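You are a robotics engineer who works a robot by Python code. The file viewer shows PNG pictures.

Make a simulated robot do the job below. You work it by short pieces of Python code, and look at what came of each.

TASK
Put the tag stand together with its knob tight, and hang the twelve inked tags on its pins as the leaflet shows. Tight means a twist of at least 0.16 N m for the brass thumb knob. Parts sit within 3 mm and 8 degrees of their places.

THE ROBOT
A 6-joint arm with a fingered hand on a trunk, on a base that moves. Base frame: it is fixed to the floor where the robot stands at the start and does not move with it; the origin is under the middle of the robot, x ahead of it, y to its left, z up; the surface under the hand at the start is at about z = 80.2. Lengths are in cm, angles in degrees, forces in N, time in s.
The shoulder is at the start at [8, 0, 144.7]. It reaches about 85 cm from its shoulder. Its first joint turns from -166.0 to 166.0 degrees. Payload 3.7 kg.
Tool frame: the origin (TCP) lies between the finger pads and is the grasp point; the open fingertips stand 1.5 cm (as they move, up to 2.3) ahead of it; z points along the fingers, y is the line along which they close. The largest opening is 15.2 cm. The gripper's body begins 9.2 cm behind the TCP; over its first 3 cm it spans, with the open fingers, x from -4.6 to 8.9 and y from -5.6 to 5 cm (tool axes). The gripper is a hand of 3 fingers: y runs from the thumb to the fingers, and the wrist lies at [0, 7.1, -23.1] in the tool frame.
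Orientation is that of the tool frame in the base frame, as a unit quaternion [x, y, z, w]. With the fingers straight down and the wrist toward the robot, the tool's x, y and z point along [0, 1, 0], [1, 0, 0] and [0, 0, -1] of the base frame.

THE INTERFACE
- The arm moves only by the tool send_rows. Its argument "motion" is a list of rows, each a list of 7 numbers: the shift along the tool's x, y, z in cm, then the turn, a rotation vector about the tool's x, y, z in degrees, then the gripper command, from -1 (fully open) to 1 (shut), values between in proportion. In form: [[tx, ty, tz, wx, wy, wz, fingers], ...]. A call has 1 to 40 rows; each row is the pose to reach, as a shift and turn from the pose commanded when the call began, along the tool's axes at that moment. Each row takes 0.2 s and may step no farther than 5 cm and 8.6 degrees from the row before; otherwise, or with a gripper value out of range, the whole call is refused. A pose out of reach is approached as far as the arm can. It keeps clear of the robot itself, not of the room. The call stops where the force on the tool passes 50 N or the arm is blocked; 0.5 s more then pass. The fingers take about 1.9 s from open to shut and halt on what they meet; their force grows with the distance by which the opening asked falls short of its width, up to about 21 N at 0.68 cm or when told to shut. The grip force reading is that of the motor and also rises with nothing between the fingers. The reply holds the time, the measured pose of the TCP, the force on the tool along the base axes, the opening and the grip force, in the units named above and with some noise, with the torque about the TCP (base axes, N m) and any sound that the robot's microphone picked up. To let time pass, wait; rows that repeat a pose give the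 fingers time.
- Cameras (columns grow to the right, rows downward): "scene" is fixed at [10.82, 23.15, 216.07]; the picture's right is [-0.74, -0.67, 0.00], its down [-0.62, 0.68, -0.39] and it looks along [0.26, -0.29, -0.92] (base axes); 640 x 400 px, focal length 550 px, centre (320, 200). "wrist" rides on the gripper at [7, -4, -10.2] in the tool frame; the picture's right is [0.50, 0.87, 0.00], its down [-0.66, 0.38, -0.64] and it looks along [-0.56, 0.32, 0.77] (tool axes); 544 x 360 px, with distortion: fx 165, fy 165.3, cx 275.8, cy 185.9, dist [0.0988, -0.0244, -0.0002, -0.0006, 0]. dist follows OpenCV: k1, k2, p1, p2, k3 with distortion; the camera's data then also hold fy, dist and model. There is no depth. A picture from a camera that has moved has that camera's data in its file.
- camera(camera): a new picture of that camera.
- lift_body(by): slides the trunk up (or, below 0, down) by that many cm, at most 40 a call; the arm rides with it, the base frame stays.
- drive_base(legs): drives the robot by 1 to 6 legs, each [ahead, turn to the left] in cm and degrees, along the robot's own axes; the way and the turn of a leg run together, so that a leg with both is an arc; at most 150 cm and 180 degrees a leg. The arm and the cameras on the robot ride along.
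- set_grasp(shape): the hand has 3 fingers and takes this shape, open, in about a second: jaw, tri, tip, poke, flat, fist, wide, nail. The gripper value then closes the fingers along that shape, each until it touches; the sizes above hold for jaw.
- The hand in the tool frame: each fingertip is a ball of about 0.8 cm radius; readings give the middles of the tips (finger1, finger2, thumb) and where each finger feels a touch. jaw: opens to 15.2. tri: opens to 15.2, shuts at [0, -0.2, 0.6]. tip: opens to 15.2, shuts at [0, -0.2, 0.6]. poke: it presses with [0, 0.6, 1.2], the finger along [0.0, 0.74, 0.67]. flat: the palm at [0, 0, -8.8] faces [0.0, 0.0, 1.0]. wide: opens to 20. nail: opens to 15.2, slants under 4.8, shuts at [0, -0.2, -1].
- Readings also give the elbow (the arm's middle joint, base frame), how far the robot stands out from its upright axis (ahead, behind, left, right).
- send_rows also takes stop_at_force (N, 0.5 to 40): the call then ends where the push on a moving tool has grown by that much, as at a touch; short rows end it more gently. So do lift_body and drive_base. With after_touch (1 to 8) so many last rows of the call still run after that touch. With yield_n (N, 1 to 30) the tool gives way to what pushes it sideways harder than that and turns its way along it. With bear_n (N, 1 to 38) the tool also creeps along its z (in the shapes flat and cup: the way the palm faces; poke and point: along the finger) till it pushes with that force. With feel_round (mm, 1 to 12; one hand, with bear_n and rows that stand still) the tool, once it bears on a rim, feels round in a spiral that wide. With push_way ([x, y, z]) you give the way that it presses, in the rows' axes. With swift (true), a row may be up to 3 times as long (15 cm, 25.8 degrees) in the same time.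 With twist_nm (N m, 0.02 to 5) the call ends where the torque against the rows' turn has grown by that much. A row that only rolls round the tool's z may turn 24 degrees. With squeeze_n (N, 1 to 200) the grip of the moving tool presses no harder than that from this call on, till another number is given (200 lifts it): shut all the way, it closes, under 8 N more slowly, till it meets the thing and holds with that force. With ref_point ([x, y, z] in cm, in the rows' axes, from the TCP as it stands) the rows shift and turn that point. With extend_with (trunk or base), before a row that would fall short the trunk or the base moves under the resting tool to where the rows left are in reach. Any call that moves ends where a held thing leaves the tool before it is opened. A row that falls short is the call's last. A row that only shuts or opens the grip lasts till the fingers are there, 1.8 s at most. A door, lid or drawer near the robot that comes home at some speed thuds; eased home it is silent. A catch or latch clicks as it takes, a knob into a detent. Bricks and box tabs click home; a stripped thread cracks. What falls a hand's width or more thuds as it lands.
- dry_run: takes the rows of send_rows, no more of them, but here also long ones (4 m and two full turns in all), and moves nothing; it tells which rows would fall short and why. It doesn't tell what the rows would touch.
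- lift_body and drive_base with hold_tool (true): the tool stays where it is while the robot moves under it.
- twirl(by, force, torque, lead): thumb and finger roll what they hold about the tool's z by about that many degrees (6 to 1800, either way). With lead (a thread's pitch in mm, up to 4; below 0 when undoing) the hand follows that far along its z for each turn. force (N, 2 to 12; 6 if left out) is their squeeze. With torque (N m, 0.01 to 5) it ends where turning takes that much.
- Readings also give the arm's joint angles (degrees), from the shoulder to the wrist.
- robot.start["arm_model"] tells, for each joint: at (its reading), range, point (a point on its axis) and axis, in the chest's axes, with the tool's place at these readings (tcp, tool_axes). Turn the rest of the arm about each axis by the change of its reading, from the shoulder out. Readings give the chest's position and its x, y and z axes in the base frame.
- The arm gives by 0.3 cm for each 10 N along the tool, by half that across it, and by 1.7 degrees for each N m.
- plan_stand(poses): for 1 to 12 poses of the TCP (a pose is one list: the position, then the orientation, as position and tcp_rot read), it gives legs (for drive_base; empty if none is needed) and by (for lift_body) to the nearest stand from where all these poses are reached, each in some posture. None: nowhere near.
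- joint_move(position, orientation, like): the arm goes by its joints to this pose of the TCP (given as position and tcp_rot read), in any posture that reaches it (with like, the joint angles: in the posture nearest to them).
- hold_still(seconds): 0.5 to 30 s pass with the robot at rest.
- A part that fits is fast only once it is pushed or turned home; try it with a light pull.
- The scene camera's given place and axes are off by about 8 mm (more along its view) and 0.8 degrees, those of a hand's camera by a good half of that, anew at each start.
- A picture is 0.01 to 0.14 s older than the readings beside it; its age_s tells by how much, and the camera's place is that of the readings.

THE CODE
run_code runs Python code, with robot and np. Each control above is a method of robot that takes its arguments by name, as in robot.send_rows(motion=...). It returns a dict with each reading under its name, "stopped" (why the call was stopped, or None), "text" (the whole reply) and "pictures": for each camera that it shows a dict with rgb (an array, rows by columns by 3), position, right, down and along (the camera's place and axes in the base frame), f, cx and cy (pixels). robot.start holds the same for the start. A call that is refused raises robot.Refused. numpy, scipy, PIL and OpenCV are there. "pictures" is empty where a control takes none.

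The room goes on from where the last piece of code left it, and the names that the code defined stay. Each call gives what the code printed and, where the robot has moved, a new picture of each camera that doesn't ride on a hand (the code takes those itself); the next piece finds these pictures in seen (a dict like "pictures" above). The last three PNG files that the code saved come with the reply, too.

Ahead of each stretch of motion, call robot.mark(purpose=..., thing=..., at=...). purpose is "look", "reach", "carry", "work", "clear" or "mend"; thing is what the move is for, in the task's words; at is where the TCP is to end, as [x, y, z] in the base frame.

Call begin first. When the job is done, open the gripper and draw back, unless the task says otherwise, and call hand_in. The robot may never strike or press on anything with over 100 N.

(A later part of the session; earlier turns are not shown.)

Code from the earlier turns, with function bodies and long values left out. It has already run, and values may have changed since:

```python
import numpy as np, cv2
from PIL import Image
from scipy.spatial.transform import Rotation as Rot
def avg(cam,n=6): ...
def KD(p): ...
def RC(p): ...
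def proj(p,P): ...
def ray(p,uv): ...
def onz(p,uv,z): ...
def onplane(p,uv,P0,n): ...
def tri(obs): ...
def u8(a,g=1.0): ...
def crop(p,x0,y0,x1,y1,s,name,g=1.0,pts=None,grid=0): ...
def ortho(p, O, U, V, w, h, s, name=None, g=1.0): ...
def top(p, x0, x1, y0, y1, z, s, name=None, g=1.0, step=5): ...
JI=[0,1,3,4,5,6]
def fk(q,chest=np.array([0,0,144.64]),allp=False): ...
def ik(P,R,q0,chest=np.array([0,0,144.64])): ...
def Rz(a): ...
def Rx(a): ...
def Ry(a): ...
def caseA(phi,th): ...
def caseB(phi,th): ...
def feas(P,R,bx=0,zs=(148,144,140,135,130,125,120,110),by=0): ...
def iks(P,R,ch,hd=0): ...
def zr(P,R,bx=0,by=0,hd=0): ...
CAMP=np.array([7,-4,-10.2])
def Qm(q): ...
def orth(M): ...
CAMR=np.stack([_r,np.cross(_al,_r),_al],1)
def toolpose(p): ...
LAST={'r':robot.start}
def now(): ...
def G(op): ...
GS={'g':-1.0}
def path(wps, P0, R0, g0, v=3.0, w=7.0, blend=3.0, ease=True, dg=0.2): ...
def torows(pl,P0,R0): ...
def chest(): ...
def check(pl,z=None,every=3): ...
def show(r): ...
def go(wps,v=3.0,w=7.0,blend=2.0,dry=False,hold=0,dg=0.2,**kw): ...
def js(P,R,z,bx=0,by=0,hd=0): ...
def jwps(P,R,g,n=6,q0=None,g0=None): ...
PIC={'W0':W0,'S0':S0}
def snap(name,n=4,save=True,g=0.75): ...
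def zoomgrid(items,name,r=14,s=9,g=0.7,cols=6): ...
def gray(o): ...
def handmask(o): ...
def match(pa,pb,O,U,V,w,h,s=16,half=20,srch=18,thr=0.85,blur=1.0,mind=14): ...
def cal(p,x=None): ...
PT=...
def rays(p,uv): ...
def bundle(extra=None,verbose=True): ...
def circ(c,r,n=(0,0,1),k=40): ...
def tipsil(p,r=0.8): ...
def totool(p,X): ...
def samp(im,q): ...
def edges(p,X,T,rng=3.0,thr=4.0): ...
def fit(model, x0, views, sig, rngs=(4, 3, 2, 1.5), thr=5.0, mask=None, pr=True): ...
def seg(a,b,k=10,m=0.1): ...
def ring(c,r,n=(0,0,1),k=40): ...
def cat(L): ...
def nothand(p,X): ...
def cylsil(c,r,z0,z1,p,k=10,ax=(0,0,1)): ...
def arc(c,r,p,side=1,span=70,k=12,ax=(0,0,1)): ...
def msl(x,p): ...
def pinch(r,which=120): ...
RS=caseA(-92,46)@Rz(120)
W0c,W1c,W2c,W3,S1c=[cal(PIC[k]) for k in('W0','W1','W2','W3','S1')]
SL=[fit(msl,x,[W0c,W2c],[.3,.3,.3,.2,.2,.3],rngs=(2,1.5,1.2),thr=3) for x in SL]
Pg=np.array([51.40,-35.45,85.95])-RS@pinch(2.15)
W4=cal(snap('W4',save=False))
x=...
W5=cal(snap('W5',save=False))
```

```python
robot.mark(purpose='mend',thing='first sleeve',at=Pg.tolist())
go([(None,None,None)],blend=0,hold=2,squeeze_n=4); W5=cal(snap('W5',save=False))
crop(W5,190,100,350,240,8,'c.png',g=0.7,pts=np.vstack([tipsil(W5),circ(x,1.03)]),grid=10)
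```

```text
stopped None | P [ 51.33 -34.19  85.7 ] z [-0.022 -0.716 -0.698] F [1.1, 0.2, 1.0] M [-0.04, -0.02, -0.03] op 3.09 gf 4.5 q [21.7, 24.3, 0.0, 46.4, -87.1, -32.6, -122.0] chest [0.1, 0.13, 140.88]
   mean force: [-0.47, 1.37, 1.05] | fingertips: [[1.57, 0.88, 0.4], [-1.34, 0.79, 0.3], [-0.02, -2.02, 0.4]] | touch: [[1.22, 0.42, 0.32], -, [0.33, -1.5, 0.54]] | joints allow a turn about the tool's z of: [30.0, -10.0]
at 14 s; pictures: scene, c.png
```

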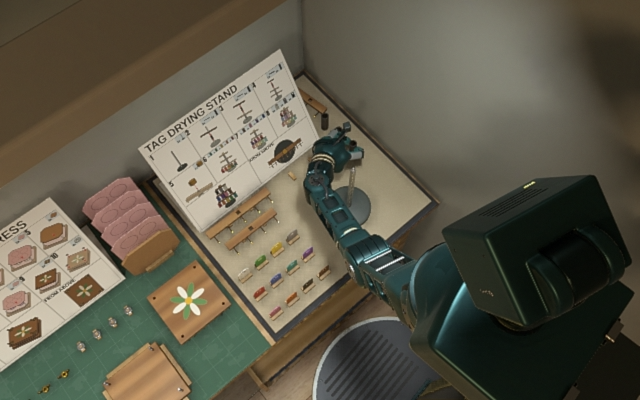

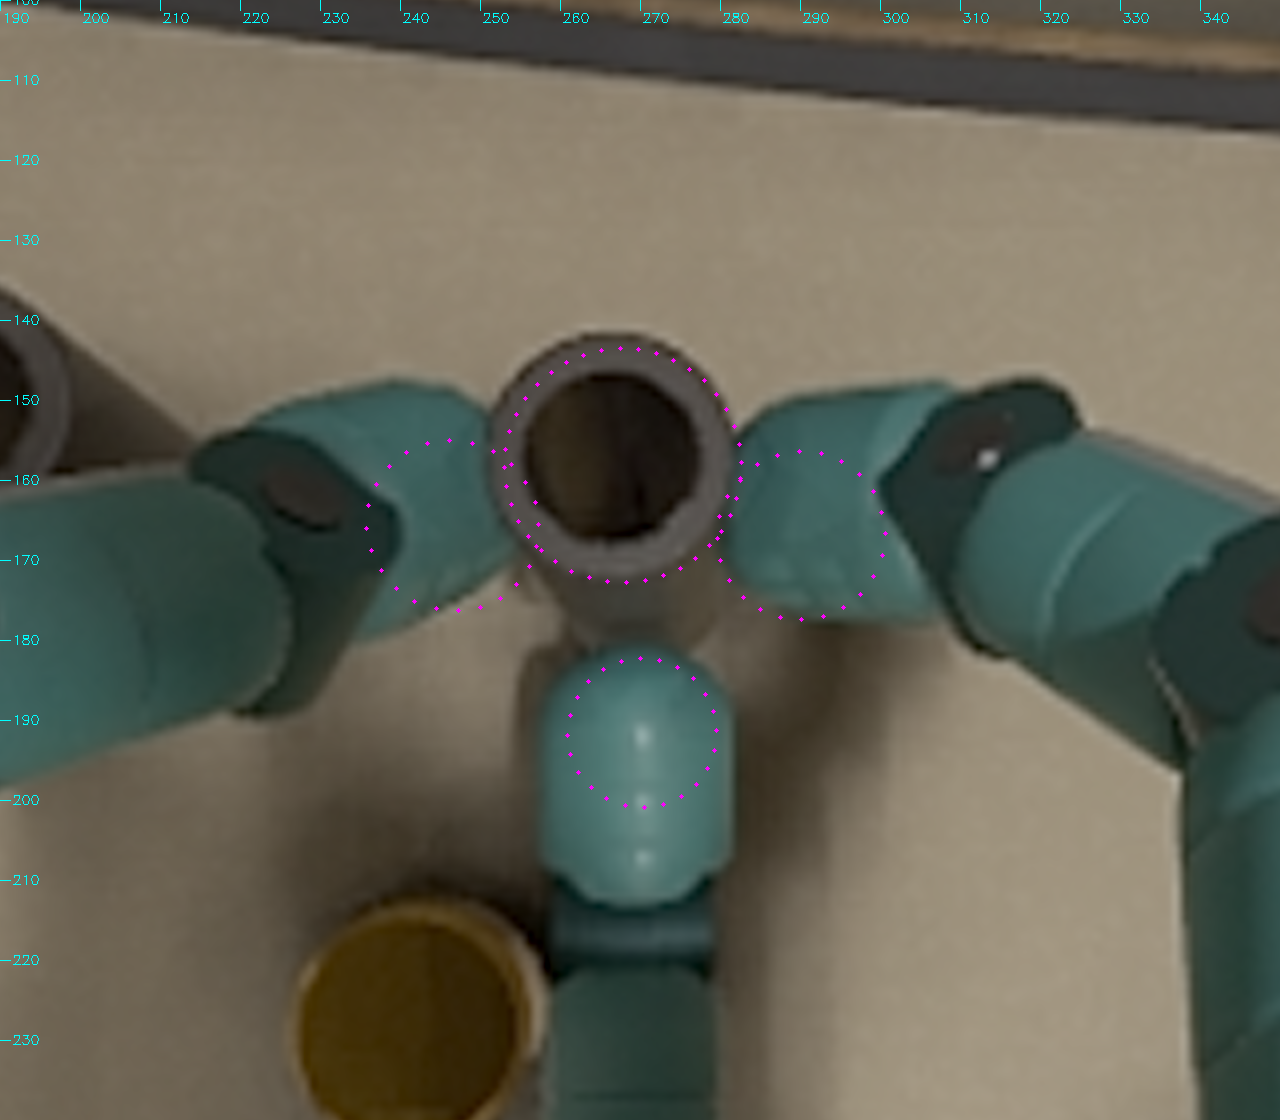

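```python
robot.mark(purpose='carry',thing='first sleeve',at=[41.5,-21.3,87.5])
show(robot.lift_body(by=1.5)); W6=cal(snap('W6',save=False))
crop(W6,190,100,350,240,8,'c.png',g=0.7,pts=np.vstack([tipsil(W6)]),grid=10)
```

```text
stopped None | P [ 51.4  -34.33  87.06] z [-0.023 -0.715 -0.698] F [-0.2, 0.1, -1.3] M [-0.01, 0.01, -0.02] op 2.85 gf 4.0 q [21.7, 24.1, 0.0, 47.2, -86.3, -32.7, -123.0] chest [0.08, 0.01, 142.02]
   fingertips: [[1.57, 0.88, 0.4], [-1.41, 0.83, 0.4], [-0.08, -2.1, 0.45]] | touch: [[1.19, 0.38, 0.35], -, [0.36, -1.51, 0.43]]
at 15 s; pictures: scene, c.png
```

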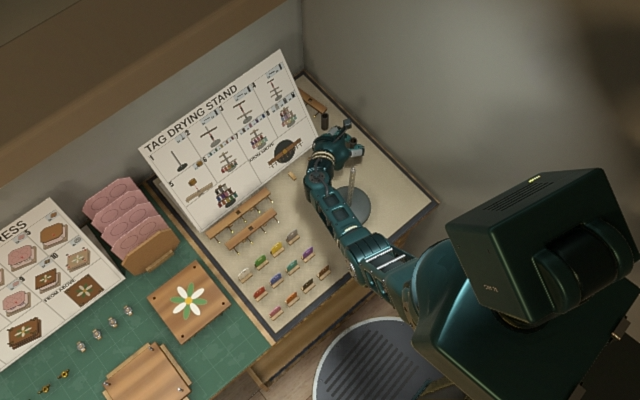

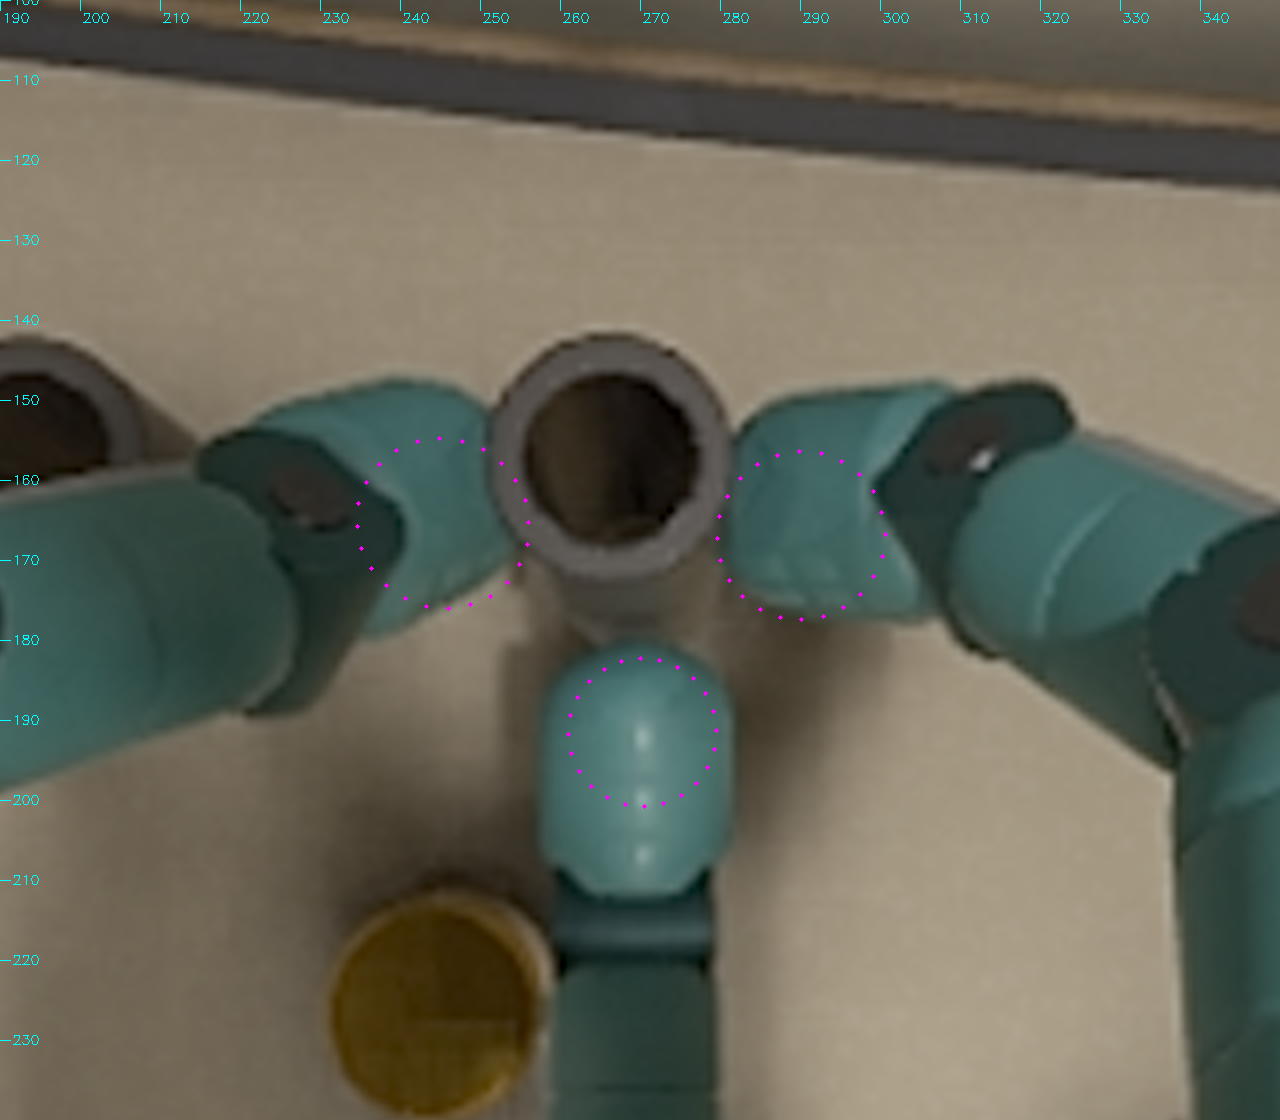

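```python
def axv(a,b): 
    v=np.array([np.tan(np.radians(a)),np.tan(np.radians(b)),1.]); return v/np.linalg.norm(v)
def mslh(x,p):
    c=x[:3]; ax=axv(x[3],x[4])
    return cat([cylsil(c,1.06,-6.15,-2.5,p,ax=ax),arc(c,1.06,p,-1,60,ax=ax),ring(c,.76,ax,k=30),arc(c-ax*6.15,1.06,p,1,85,20,ax=ax)])
def nothand2(p,X):
    f=p['rgb']; m=((f[...,1]>f[...,0]*1.15+3)&(f[...,2]>f[...,0]*1.1)).astype(np.uint8)
    m=cv2.dilate(m,np.ones((3,3))); q=np.round(proj(p,X)).astype(int); h,w=m.shape
    return m[np.clip(q[:,1],0,h-1),np.clip(q[:,0],0,w-1)]==0
x4=fit(mslh,[51.4,-35.48,87.2,0,0],[W4],[.3,.3,.05,4,4],rngs=(2,1.5,1.2),thr=2.5,mask=nothand2)
W6=cal(snap('W6',n=10,save=False))
x6=fit(mslh,[51.55,-35.65,88.7,0,0],[W6],[.3,.3,.1,4,4],rngs=(2,1.5,1.2),thr=2.5,mask=nothand2)
o=[crop(p,240,135,300,195,13,None,g=0.6,pts=mslh(x,p)[0],grid=10) for p,x in((W4,x4),(W6,x6))]
Image.fromarray(np.hstack(o)).save('c.png')
POST=np.array([41.45,-22.55])
for phi in(-110,-120,-130):
    R=caseA(phi,46)@Rz(120)
    print(phi,[js(np.r_[POST,z]-R@pinch(2.15),R,147.8) for z in(112,108,100,92,88)],js(np.r_[POST,88]-R@pinch(2.15),R,140))
```

```text
fit [ 5.1400e+01 -3.5470e+01  8.7325e+01  1.9000e-02 -1.0700e-01] n [82] med 0.14 inl 0.98
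fit [ 51.565 -35.633  88.838   1.313   0.953] n [62] med 0.17 inl 0.89
-110 ['108, -65, -83,-164', '102, -66, -80,-157', ' 86, -70, -74,-140', ' 64, -76, -68,-121', ' 47, -81, -66,-108']  75, -73, -71,-131
-120 ['100, -70, -90,-159', ' 93, -70, -87,-151', ' 77, -72, -82,-135', ' 52, -75, -76,-115', ' 25, -80, -72, -97']  65, -73, -79,-125
-130 [' 90, -73, -97,-153', ' 84, -73, -94,-145', ' 66, -72, -89,-129', ' 33, -74, -82,-105', '       --        ']  53, -72, -86,-118
at 15 s; pictures: c.png
```

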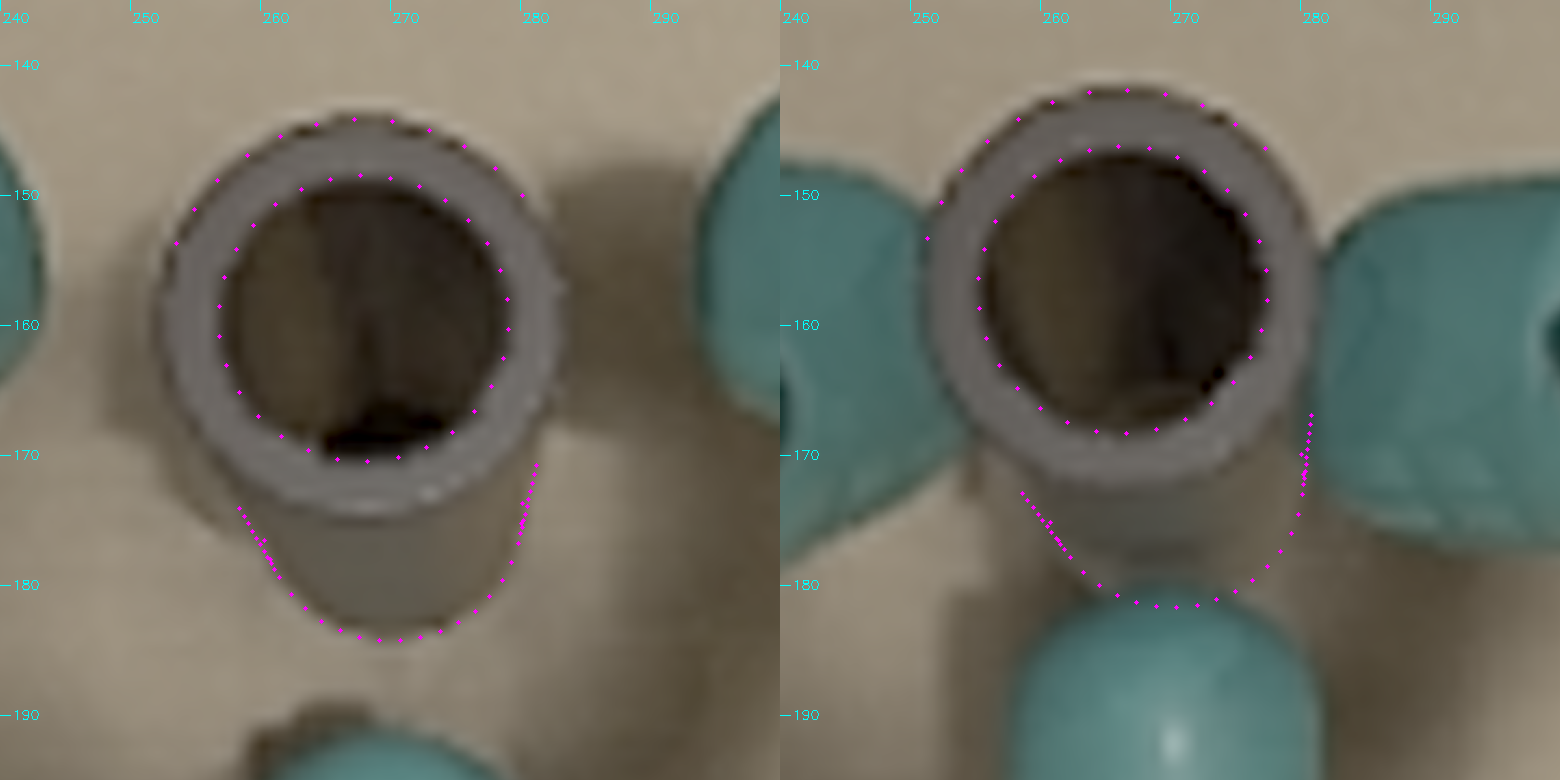

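```python
print(LAST['r']['trunk travel left (down, up)'])
show(robot.lift_body(by=LAST['r']['trunk travel left (down, up)'][1]-0.2))
RP=caseA(-110,46)@Rz(120)
sb=totool(W6,x6[:3]-axv(*x6[3:])*6.15); print('bottom in tool',sb)
lat=Rz(-110)@np.array([0,-1,0.]); fw=Rz(-110)@np.array([1,0,0.])
Pv=np.r_[POST,107.3]-lat*2.8+fw*0.3-RP@sb; print(Pv)
P,R=now()
wp=[((50,-31,106),caseA(-106,46)@Rz(120),None),(Pv+[1.5,-1.5,0.3],RP,None),(Pv,None,None)]
pl=go(wp,dry=True,v=2.5)
```

```text
[-78.2, 5.8]
stopped None | P [ 51.41 -34.4   92.6 ] z [-0.023 -0.715 -0.699] F [0.3, -0.2, 0.1] M [0.04, 0.0, 0.0] op 2.59 gf 3.9 q [21.8, 24.1, 0.0, 47.1, -86.3, -32.6, -123.0] chest [0.01, -0.01, 147.76]
   fingertips: [[1.57, 0.87, 0.51], [-1.29, 0.75, 0.41], [0.0, -2.14, 0.59]] | touch: [[1.2, 0.39, 0.53], -, [0.26, -1.59, 0.61]]
bottom in tool [-1.8919714   1.01866316  4.05155668]
[ 44.40508639 -22.43108772 111.65946512]
0 [ 51.3 -34.2  93.2] [[22, 24, 49, -84, -34, -125], [22, 24, 49, 96, 34, 55]] elbow [ 24.  -6. 118.]
3 [ 50.7 -32.7  99.4] [[18, 21, 67, -67, -47, -145], [18, 21, 67, 113, 47, 35]] elbow [ 23.  -5. 117.]
6 [ 49.7 -30.5 106. ] [[14, 22, 80, -63, -63, -155]] elbow [ 23.  -4. 117.]
9 [ 46.9 -25.7 110.5] [[8, 19, 95, -63, -76, -162]] elbow [ 22.  -2. 117.]
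12 [ 44.4 -22.4 111.7] [[4, 16, 103, -65, -82, -164]] elbow [ 21.  -1. 116.]
13 every row is in reach
fingertips at the last pose, as now bent (base frame): [[42.5, -22.7, 112.1], [44.6, -21.5, 110.4], [45.7, -24.0, 112.1]]
at 16 s; pictures: scene
```

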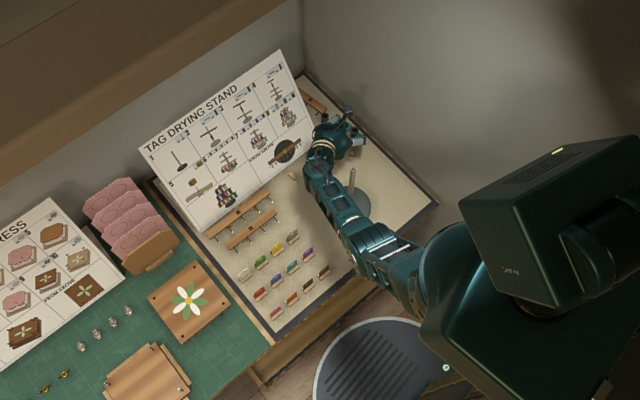

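```python
go(wp,v=2.5,hold=1); W7=cal(snap('W7',n=8))
crop(W7,240,130,340,230,12,'c.png',g=0.7,grid=10)
```

```text
stopped None | P [ 44.19 -22.44 111.69] z [-0.246 -0.68  -0.691] F [0.3, -0.2, 0.0] M [-0.01, -0.01, 0.01] op 2.59 gf 3.9 q [3.7, 15.2, 0.0, 103.4, -65.2, -82.1, -164.2] chest [-0.01, -0.0, 147.76]
   fingertips: [[1.57, 0.87, 0.51], [-1.29, 0.75, 0.41], [0.0, -2.14, 0.59]] | touch: [[1.17, 0.32, 0.5], -, [0.38, -1.57, 0.63]] | joints allow a turn about the tool's z of: [70.0, 0.0]
at 19 s; pictures: scene, W7.png, c.png
```

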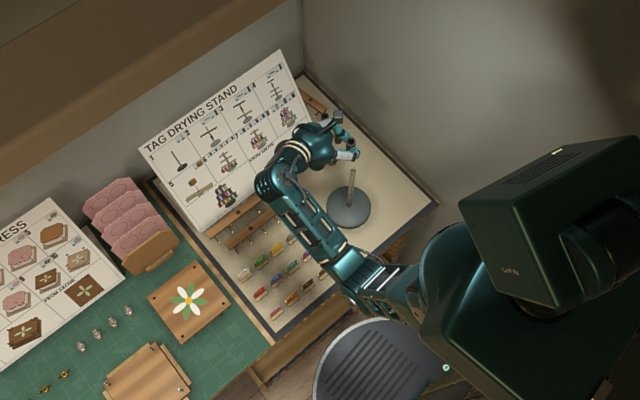

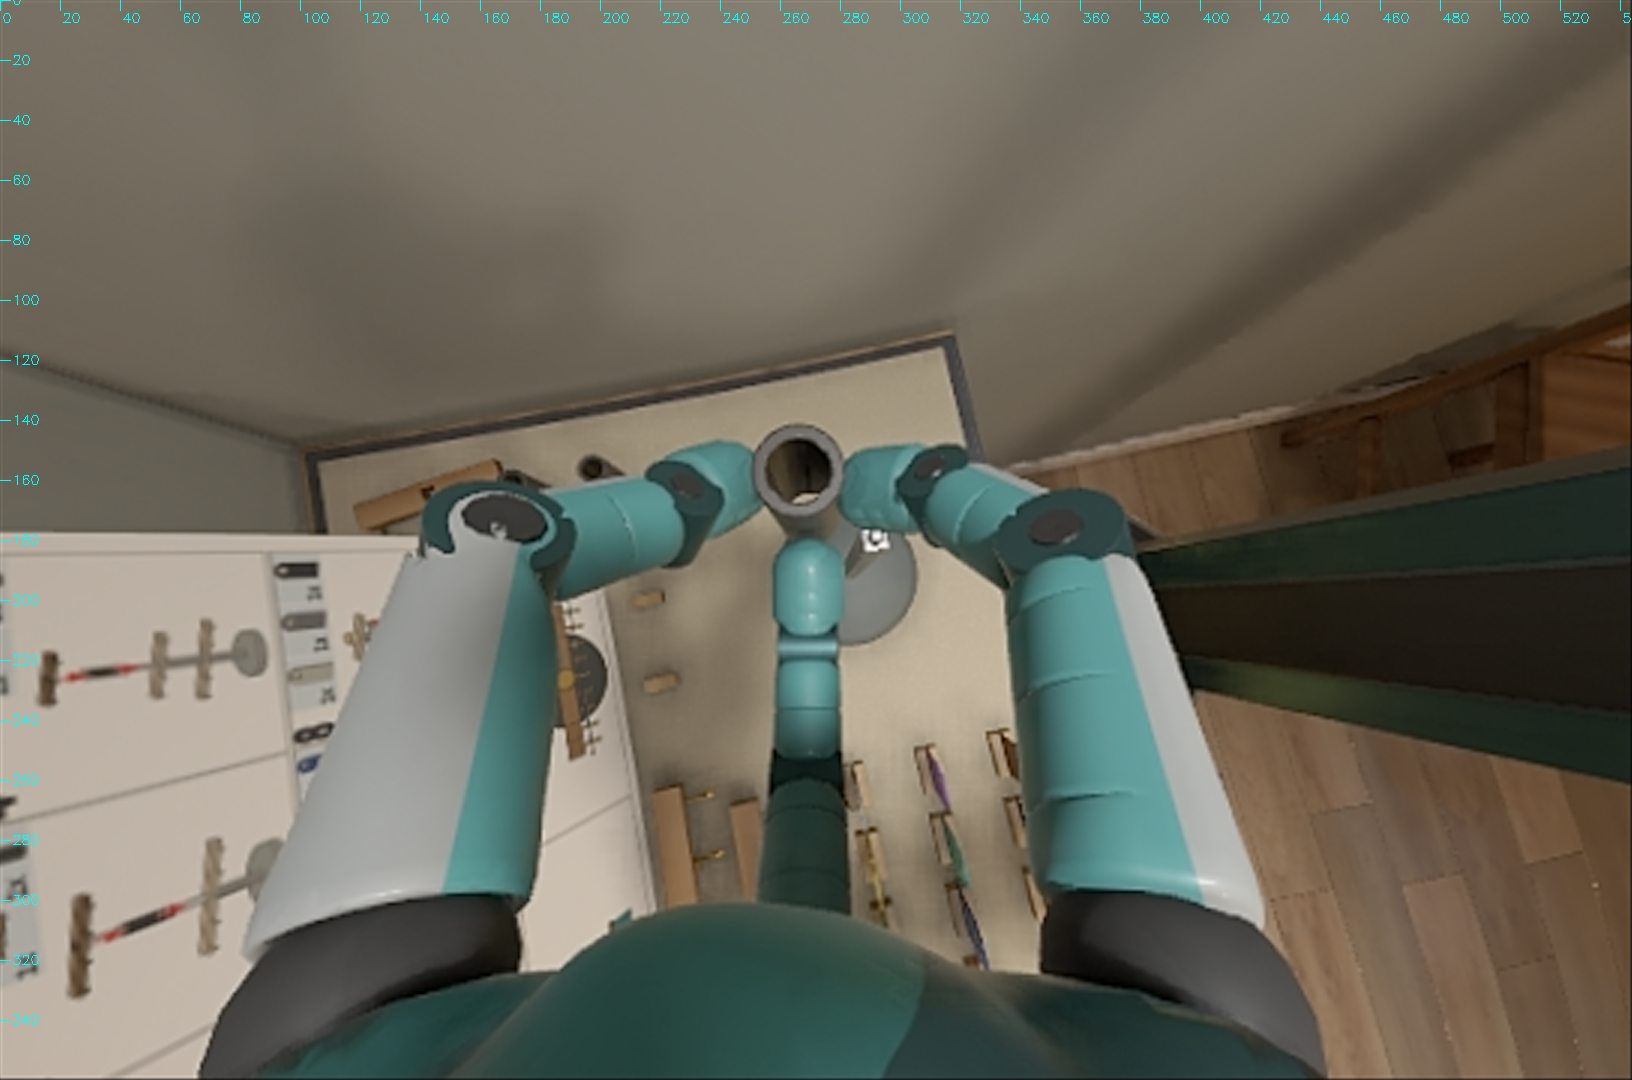

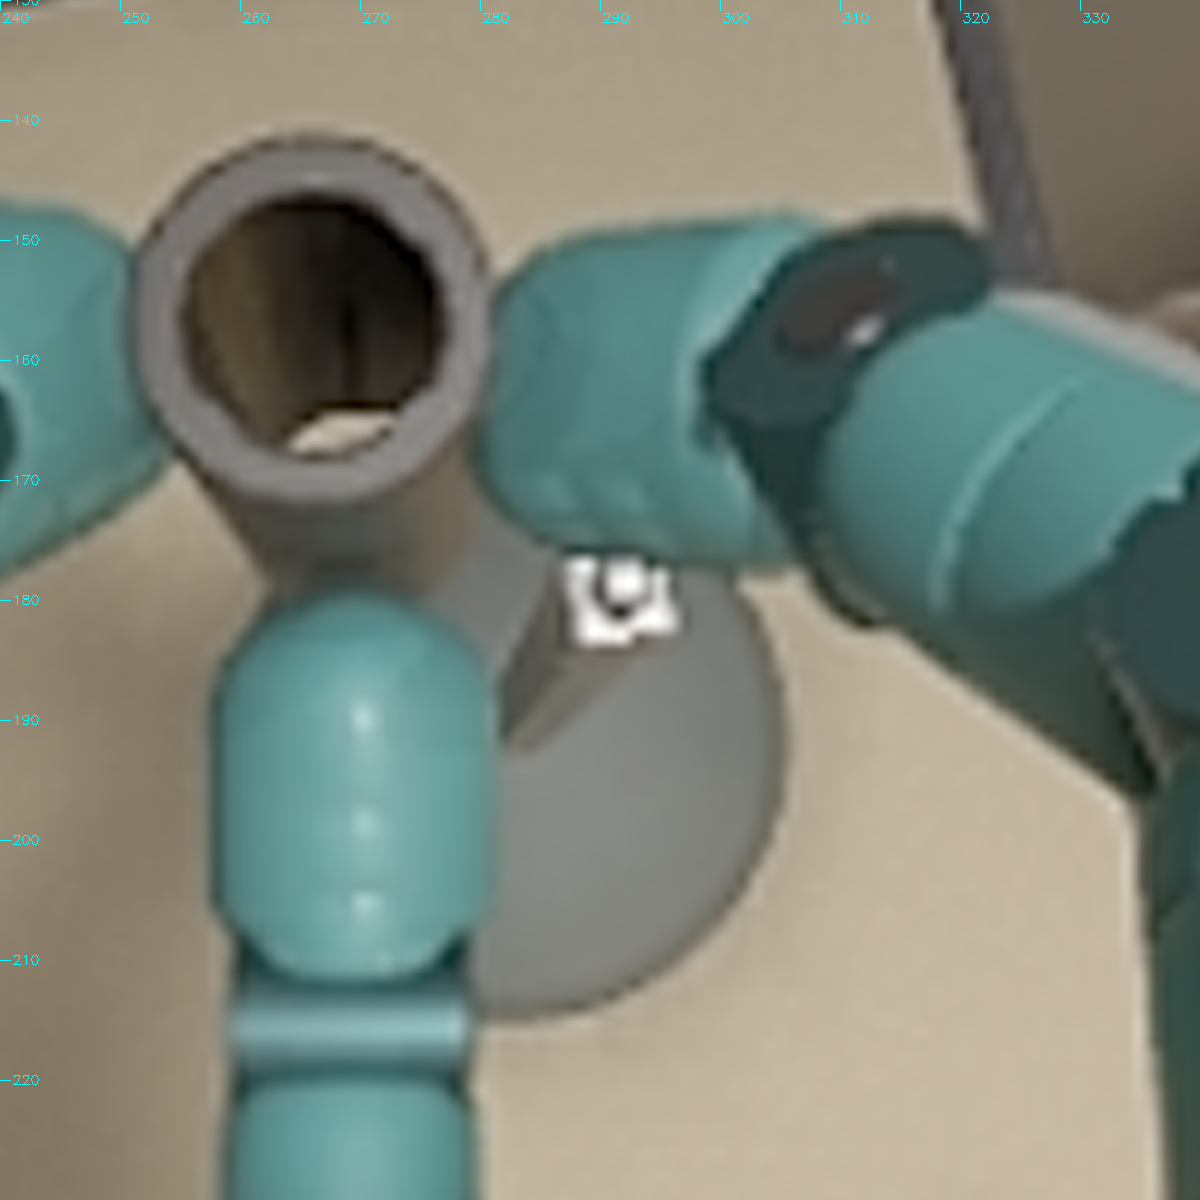

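```python
print(tri([(W2c,(488,156.3)),(W7,(291.9,178.4))]))
print(tri([(W2c,(457,168)),(W7,(288.4,184))]),tri([(W2c,(476,165)),(W7,(296.5,182.5))]))
for z in(105.2,105.5): print(onz(W7,(291.9,178.4),z))
xp=fit(lambda x,p:ring(x[:3],x[3],k=80),[41.55,-22.6,82.6,5.95],[W0c,W2c,W3,W7],[1,1,.5,1],rngs=(3,2,1.2),mask=nothand)
print('foot in W7 only',fit(lambda x,p:ring([x[0],x[1],xp[2]],x[2],k=120),[*xp[:2],xp[3]],[W7],[.5,.5,.1],rngs=(2,1.2),mask=nothand))
def mslh(x,p):
    c=x[:3]; ax=axv(x[3],x[4])
    return cat([cylsil(c,1.06,-6.15,-2.5,p,ax=ax),arc(c,1.06,p,-1,60,ax=ax),ring(c,.75,ax,k=30),arc(c-ax*6.15,1.06,p,1,85,20,ax=ax),arc(c-ax*6.15,.75,p,-1,28,10,ax=ax)])
P,R=now(); st=totool(W6,x6[:3])
x7=fit(mslh,[*(P+R@st),1,0],[W7],[.3,.3,.05,4,4],rngs=(2,1.5,1.2),thr=2.5,mask=nothand2)
sb=totool(W7,x7[:3]-axv(*x7[3:])*6.15); print(sb,P+R@sb)
crop(W7,240,135,305,195,16,'c.png',g=0.8,pts=mslh(x7,W7)[0],grid=10)
```

```text
(array([ 41.5239339 , -22.60428113, 105.39404356]), [array([-0.2,  0.6]), array([-0. , -0.2])])
(array([ 42.01828332, -22.19183751, 104.46180171]), [array([-0.2,  0.5]), array([ 0. , -0.2])]) (array([ 40.9960135 , -22.06237898, 104.38311102]), [array([-0.3,  1. ]), array([-0. , -0.4])])
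[ 41.50177813 -22.59802507 105.2       ]
[ 41.5491509  -22.56767865 105.5       ]
fit [ 41.488 -22.547  82.62    5.942] n [53, 39, 42, 34] med 0.16 inl 0.81
fit [ 41.427 -22.625   6.022] n [50] med 0.04 inl 0.96
foot in W7 only [ 41.42744493 -22.62502586   6.02172506]
fit [ 43.967 -23.753 113.522   1.369   0.912] n [70] med 0.11 inl 0.96
[-1.90014855  0.94062107  4.03791077] [ 43.82025883 -23.85098301 107.37468535]
at 19 s; pictures: c.png
```

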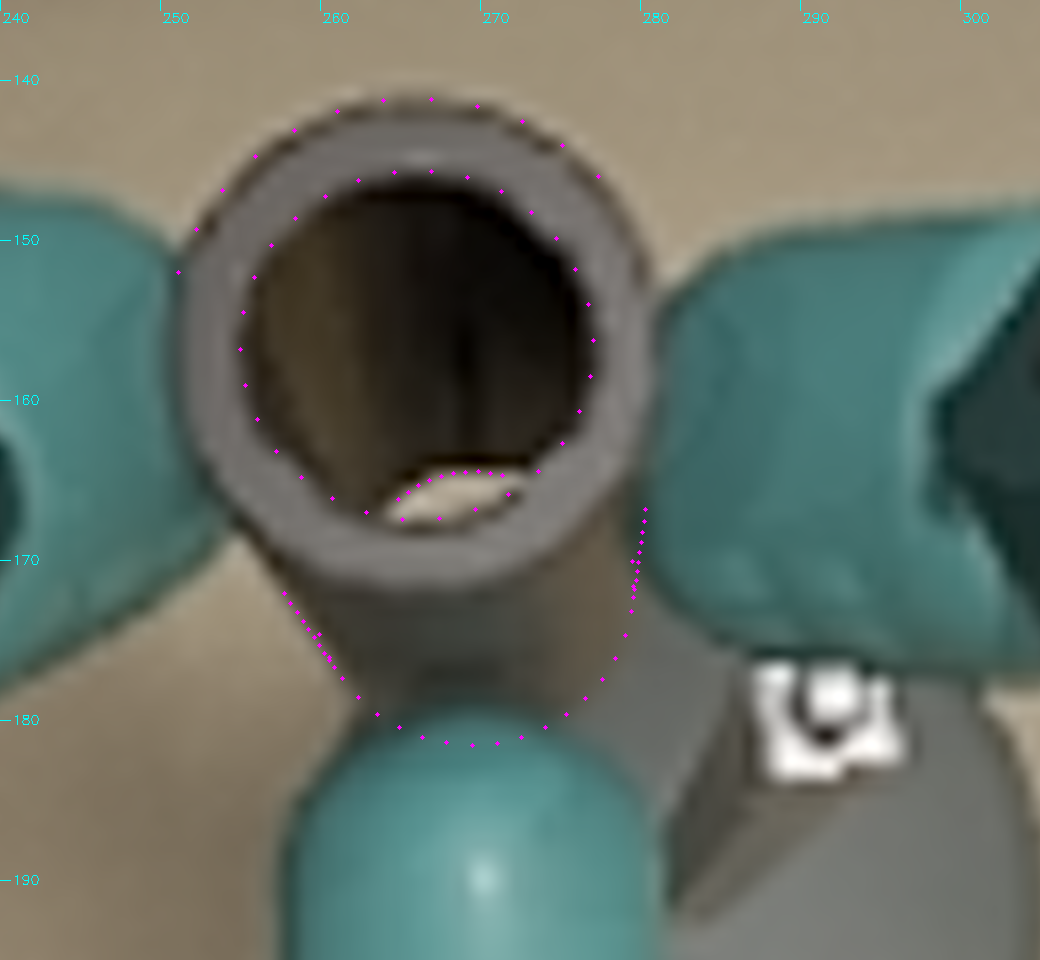

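```python
POST=np.array([41.53,-22.59])
def level(ax,R):
    v=np.cross(ax,[0,0,1.]); return Rot.from_rotvec(v/np.linalg.norm(v)*np.arcsin(np.linalg.norm(v))).as_matrix()@R
P,R=now(); RPv=level(axv(*x7[3:]),R); print('theta',np.degrees(np.arccos(-RPv[2,2])))
T=np.r_[POST,105.3]-RPv@sb
go([(T+[0,0,1.6],RPv,None),(T,None,None)],v=1.0,blend=1.5,hold=1); P,R=now(); print('mouth',P+R@sb)
W8=cal(snap('W8',n=6,save=False))
x8=fit(mslh,[*(P+R@totool(W7,x7[:3])),0,0],[W8],[.3,.3,.05,4,4],rngs=(2,1.5,1.2),thr=2.5,mask=nothand2); print(x8[:3]-axv(*x8[3:])*6.15)
crop(W8,240,135,305,195,16,'c.png',g=0.8,pts=mslh(x8,W8)[0],grid=10)
```

```text
theta 44.982972071362234
stopped None | P [ 42.14 -21.2  109.65] z [-0.228 -0.671 -0.705] F [-0.2, 0.1, -0.1] M [0.01, 0.01, 0.03] op 2.59 gf 3.9 q [2.2, 10.1, 0.0, 106.6, -65.6, -82.3, -160.5] chest [-0.02, 0.01, 147.76]
   fingertips: [[1.57, 0.87, 0.51], [-1.29, 0.75, 0.41], [0.0, -2.14, 0.59]] | touch: [[1.18, 0.33, 0.57], -, [0.39, -1.68, 0.56]] | joints allow a turn about the tool's z of: [70.0, -10.0]
mouth [ 41.88060858 -22.56126836 105.30767058]
fit [ 41.882 -22.524 111.485   0.827   0.497] n [69] med 0.18 inl 0.87
[ 41.79299301 -22.57775427 105.33565229]
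at 21 s; pictures: scene, c.png
```

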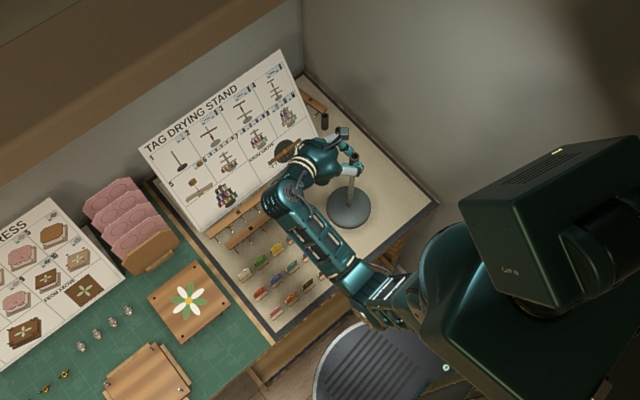

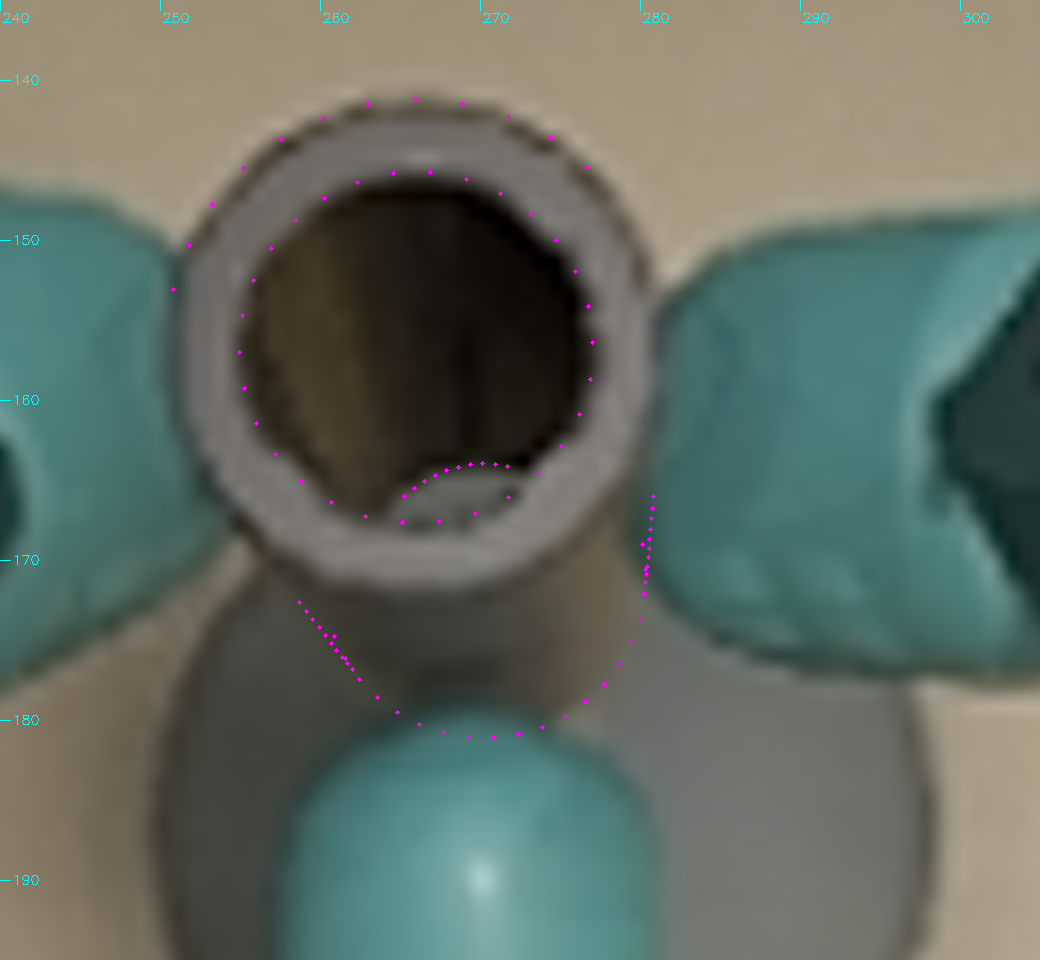

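```python
print(fit(lambda x,p:ring([x[0],x[1],xp[2]],x[2],k=120),[41.43,-22.62,6.02],[W8],[.5,.5,.02],rngs=(2,1.2),mask=nothand))
print(LAST['r']['position'],LAST['r']['tcp_rot'],LAST['r']['robot x, y, heading'],Rot.from_matrix(now()[1]).as_quat())
print('rot err',np.degrees(Rot.from_matrix(now()[1]@RPv.T).as_rotvec()))
for p in(W7,W8):
    print([np.round(onz(p,proj(p,X),81)[:2],2) for X in[[26.16,-39.25,81]]])
zoomgrid([(p,proj(p,X),k) for p in(W7,W8) for k,X in(('mat',[26.16,-39.25,80.97]),('m2',[79.56,-46.12,80.97]),('b1',[58.99,-19.39,81.9]),('b2',[58.05,-26.22,81.96]))],'z.png',r=10,s=16,cols=4)
```

```text
fit [ 41.685 -22.596   5.988] n [76] med 0.08 inl 0.83
[ 41.68512165 -22.59629086   5.98821993]
[41.94, -21.25, 109.6] [-0.315, 0.869, -0.298, -0.238] [-0.14, 0.09, -0.2] [-0.31370833  0.86850639 -0.29967086 -0.23975218]
rot err [-0.17980869 -0.05440828  0.04676548]
[array([ 26.16, -39.25])]
[array([ 26.16, -39.25])]
at 21 s; pictures: z.png
```

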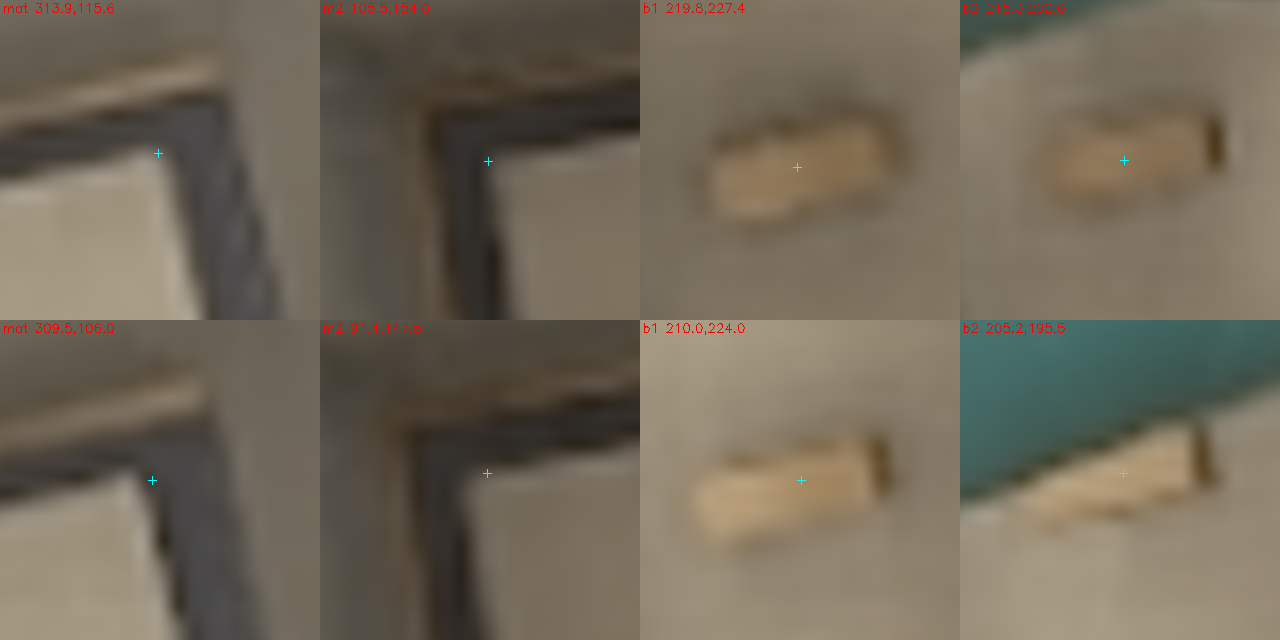

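```python
EST={'P':T+[0.04,0,0],'R':RPv.copy(),'v':0.04**2}
LOG=[]
def meas(r):
    P,R=now(); P2=np.array(r['position']); R2=Qm(r['tcp_rot'])
    return (P+P2)/2,Rot.from_matrix([R,R2]).mean().as_matrix(),P,P2
def update(r,q):
    LAST['r']=r; Pm,Rm,Pa,Pb=meas(r); EST['v']+=q*q
    inn=Pm-EST['P']; rin=Rot.from_matrix(Rm@EST['R'].T).as_rotvec()
    if np.linalg.norm(inn)>0.35 or np.linalg.norm(rin)>0.015: EST['v']+=0.3**2
    k=EST['v']/(EST['v']+0.06**2); EST['P']=EST['P']+k*inn; EST['R']=Rot.from_rotvec(k*rin).as_matrix()@EST['R']; EST['v']*=(1-k)
    LOG.append((inn,np.degrees(rin),Pa-Pb))
    print('stopped',r['stopped'],'| P',np.round(EST['P'],2),'inn',np.round(inn,2),np.round(np.degrees(rin),2),'F',r['contact_force'],'M',r['moment'],'op',r['opening'],'gf',r['grasp_force'],'q',np.round(np.array(r['joint angles'])[JI]).astype(int).tolist(),'chest',r['chest position'])
    ex=[l for l in r['text'].split('\n') if l.split(':')[0] not in('time_s','position','tcp_rot','contact_force','moment','opening','grasp_force','shape','joint angles','elbow','trunk travel left (down, up)','robot x, y, heading','stands out','chest position','chest axes',"joints allow a turn about the tool's z of")]
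    print('  ',' | '.join(ex)); return r
def go(wps,v=3.0,w=7.0,blend=2.0,dry=False,hold=0,dg=0.2,**kw):
    P0,R0=EST['P'],EST['R']; pl=path(wps,P0,R0,GS['g'],v,w,blend,blend>0,dg); pl+= [pl[-1]]*hold
    rows=torows(pl,P0,R0)
    if dry:
        check(pl); print(len(rows),robot.dry_run(motion=rows[:40])['text']); return pl
    r=robot.send_rows(motion=rows,**kw); GS['g']=rows[-1][6]
    d=np.linalg.norm(pl[-1][0]-P0)+10*Rot.from_matrix(pl[-1][1]@R0.T).magnitude()
    EST['P'],EST['R']=pl[-1][0].copy(),pl[-1][1].copy()
    return update(r,(0.015+0.004*d) if not r['stopped'] and 'bear_n' not in kw and 'yield_n' not in kw else 1.0)
def lift(by,**kw):
    r=robot.lift_body(by=by,**kw)
    if not kw.get('hold_tool'): EST['P']=EST['P']+[0,0,by]
    return update(r,0.08 if not r['stopped'] else 1.0)
def snap(name,n=5,save=False,g=0.75):
    p=avg('wrist',n); p['tips']=np.array(LAST['r']['fingertips']); p['rep']=toolpose(p)
    p['position']=EST['P']+EST['R']@CAMP; p['right'],p['down'],p['along']=(EST['R']@CAMR).T
    PIC[name]=p
    if save: crop(p,0,0,544,360,3,name+'.png',g=g,grid=20)
    return cal(p)
go([(T+[0,0,-3.0],None,None)],v=0.25,blend=0,stop_at_force=2.0)
W9=snap('W9'); print('mouth',EST['P']+EST['R']@sb)
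crop(W9,240,135,305,195,16,'c.png',g=0.8,grid=10)
```

```text
stopped None | P [ 41.88 -21.17 106.58] inn [ 0.2   0.19 -0.17] [-0.   -0.08  0.  ] F [-0.4, -0.1, -0.1] M [0.0, 0.03, -0.02] op 2.59 gf 4.0 q [2, 9, 102, -67, -80, -154] chest [-0.03, 0.01, 147.76]
   fingertips: [[1.57, 0.87, 0.51], [-1.29, 0.75, 0.41], [0.0, -2.14, 0.59]] | touch: [[1.21, 0.48, 0.51], -, [0.29, -1.6, 0.7]]
mouth [ 41.61014906 -22.51481369 102.23116518]
at 24 s; pictures: scene, c.png
```

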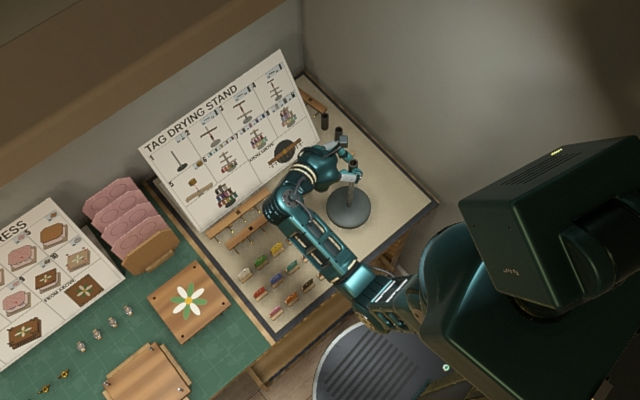

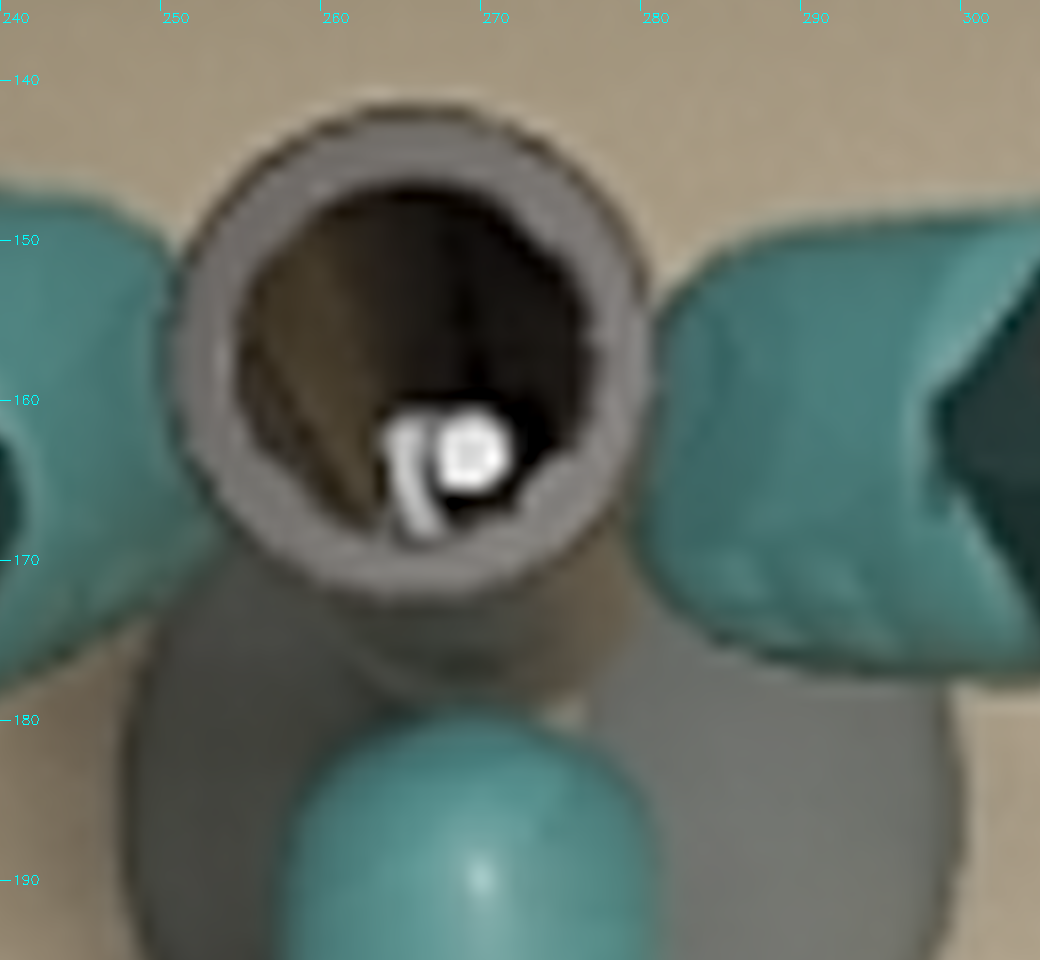

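```python
print('stud',onz(W9,(269.3,163.3),105.4))
def mslh(x,p,inner=False):
    c=x[:3]; ax=axv(x[3],x[4])
    return cat([cylsil(c,1.06,-6.15,-2.5,p,ax=ax),arc(c,1.06,p,-1,60,ax=ax),ring(c,.75,ax,k=30),arc(c-ax*6.15,1.06,p,1,85,20,ax=ax)]+([arc(c-ax*6.15,.75,p,-1,28,10,ax=ax)] if inner else []))
x9=fit(mslh,[*(EST['P']+EST['R']@totool(W7,x7[:3])),0,1],[W9],[.3,.3,.05,4,4],rngs=(2,1.5,1.2),thr=2.5,mask=nothand2)
print('cam',W9['position'],np.linalg.norm(W9['position'][:2]-POST))
```

```text
stud [ 41.45079589 -22.65381269 105.4       ]
fit [ 41.641 -22.468 108.419   2.557   2.133] n [58] med 0.16 inl 0.9
cam [ 41.92724616 -19.57808809 119.46985993] 3.0379956951273437
at 24 s; pictures: none, as the robot has not moved
```

```python
P=EST['P'].copy()
r=go([(P+[-0.15,-0.15,-1.2],None,None),(P+[-0.15,-0.15,-5],None,None)],v=0.5,blend=0,stop_at_force=3.0)
W10=snap('W10'); print('stud',onz(W10,(268,150),105.4))
crop(W10,220,100,330,210,9,'c.png',g=0.8,grid=10,pts=[[41.53,-22.59,105.4]])
```

```text
stopped None | P [ 41.74 -21.28 101.65] inn [0.03 0.09 0.17] [-0.03 -0.03 -0.04] F [-0.1, 1.1, -0.4] M [0.01, 0.03, 0.02] op 2.6 gf 4.1 q [2, 7, 93, -69, -76, -145] chest [-0.02, 0.01, 147.76]
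   fingertips: [[1.44, 0.93, 0.37], [-1.29, 0.75, 0.41], [0.0, -2.14, 0.59]] | touch: [[1.24, 0.31, 0.46], -, [0.3, -1.56, 0.61]]
stud [ 41.29499591 -22.42058038 105.4       ]
at 26 s; pictures: scene, c.png
```

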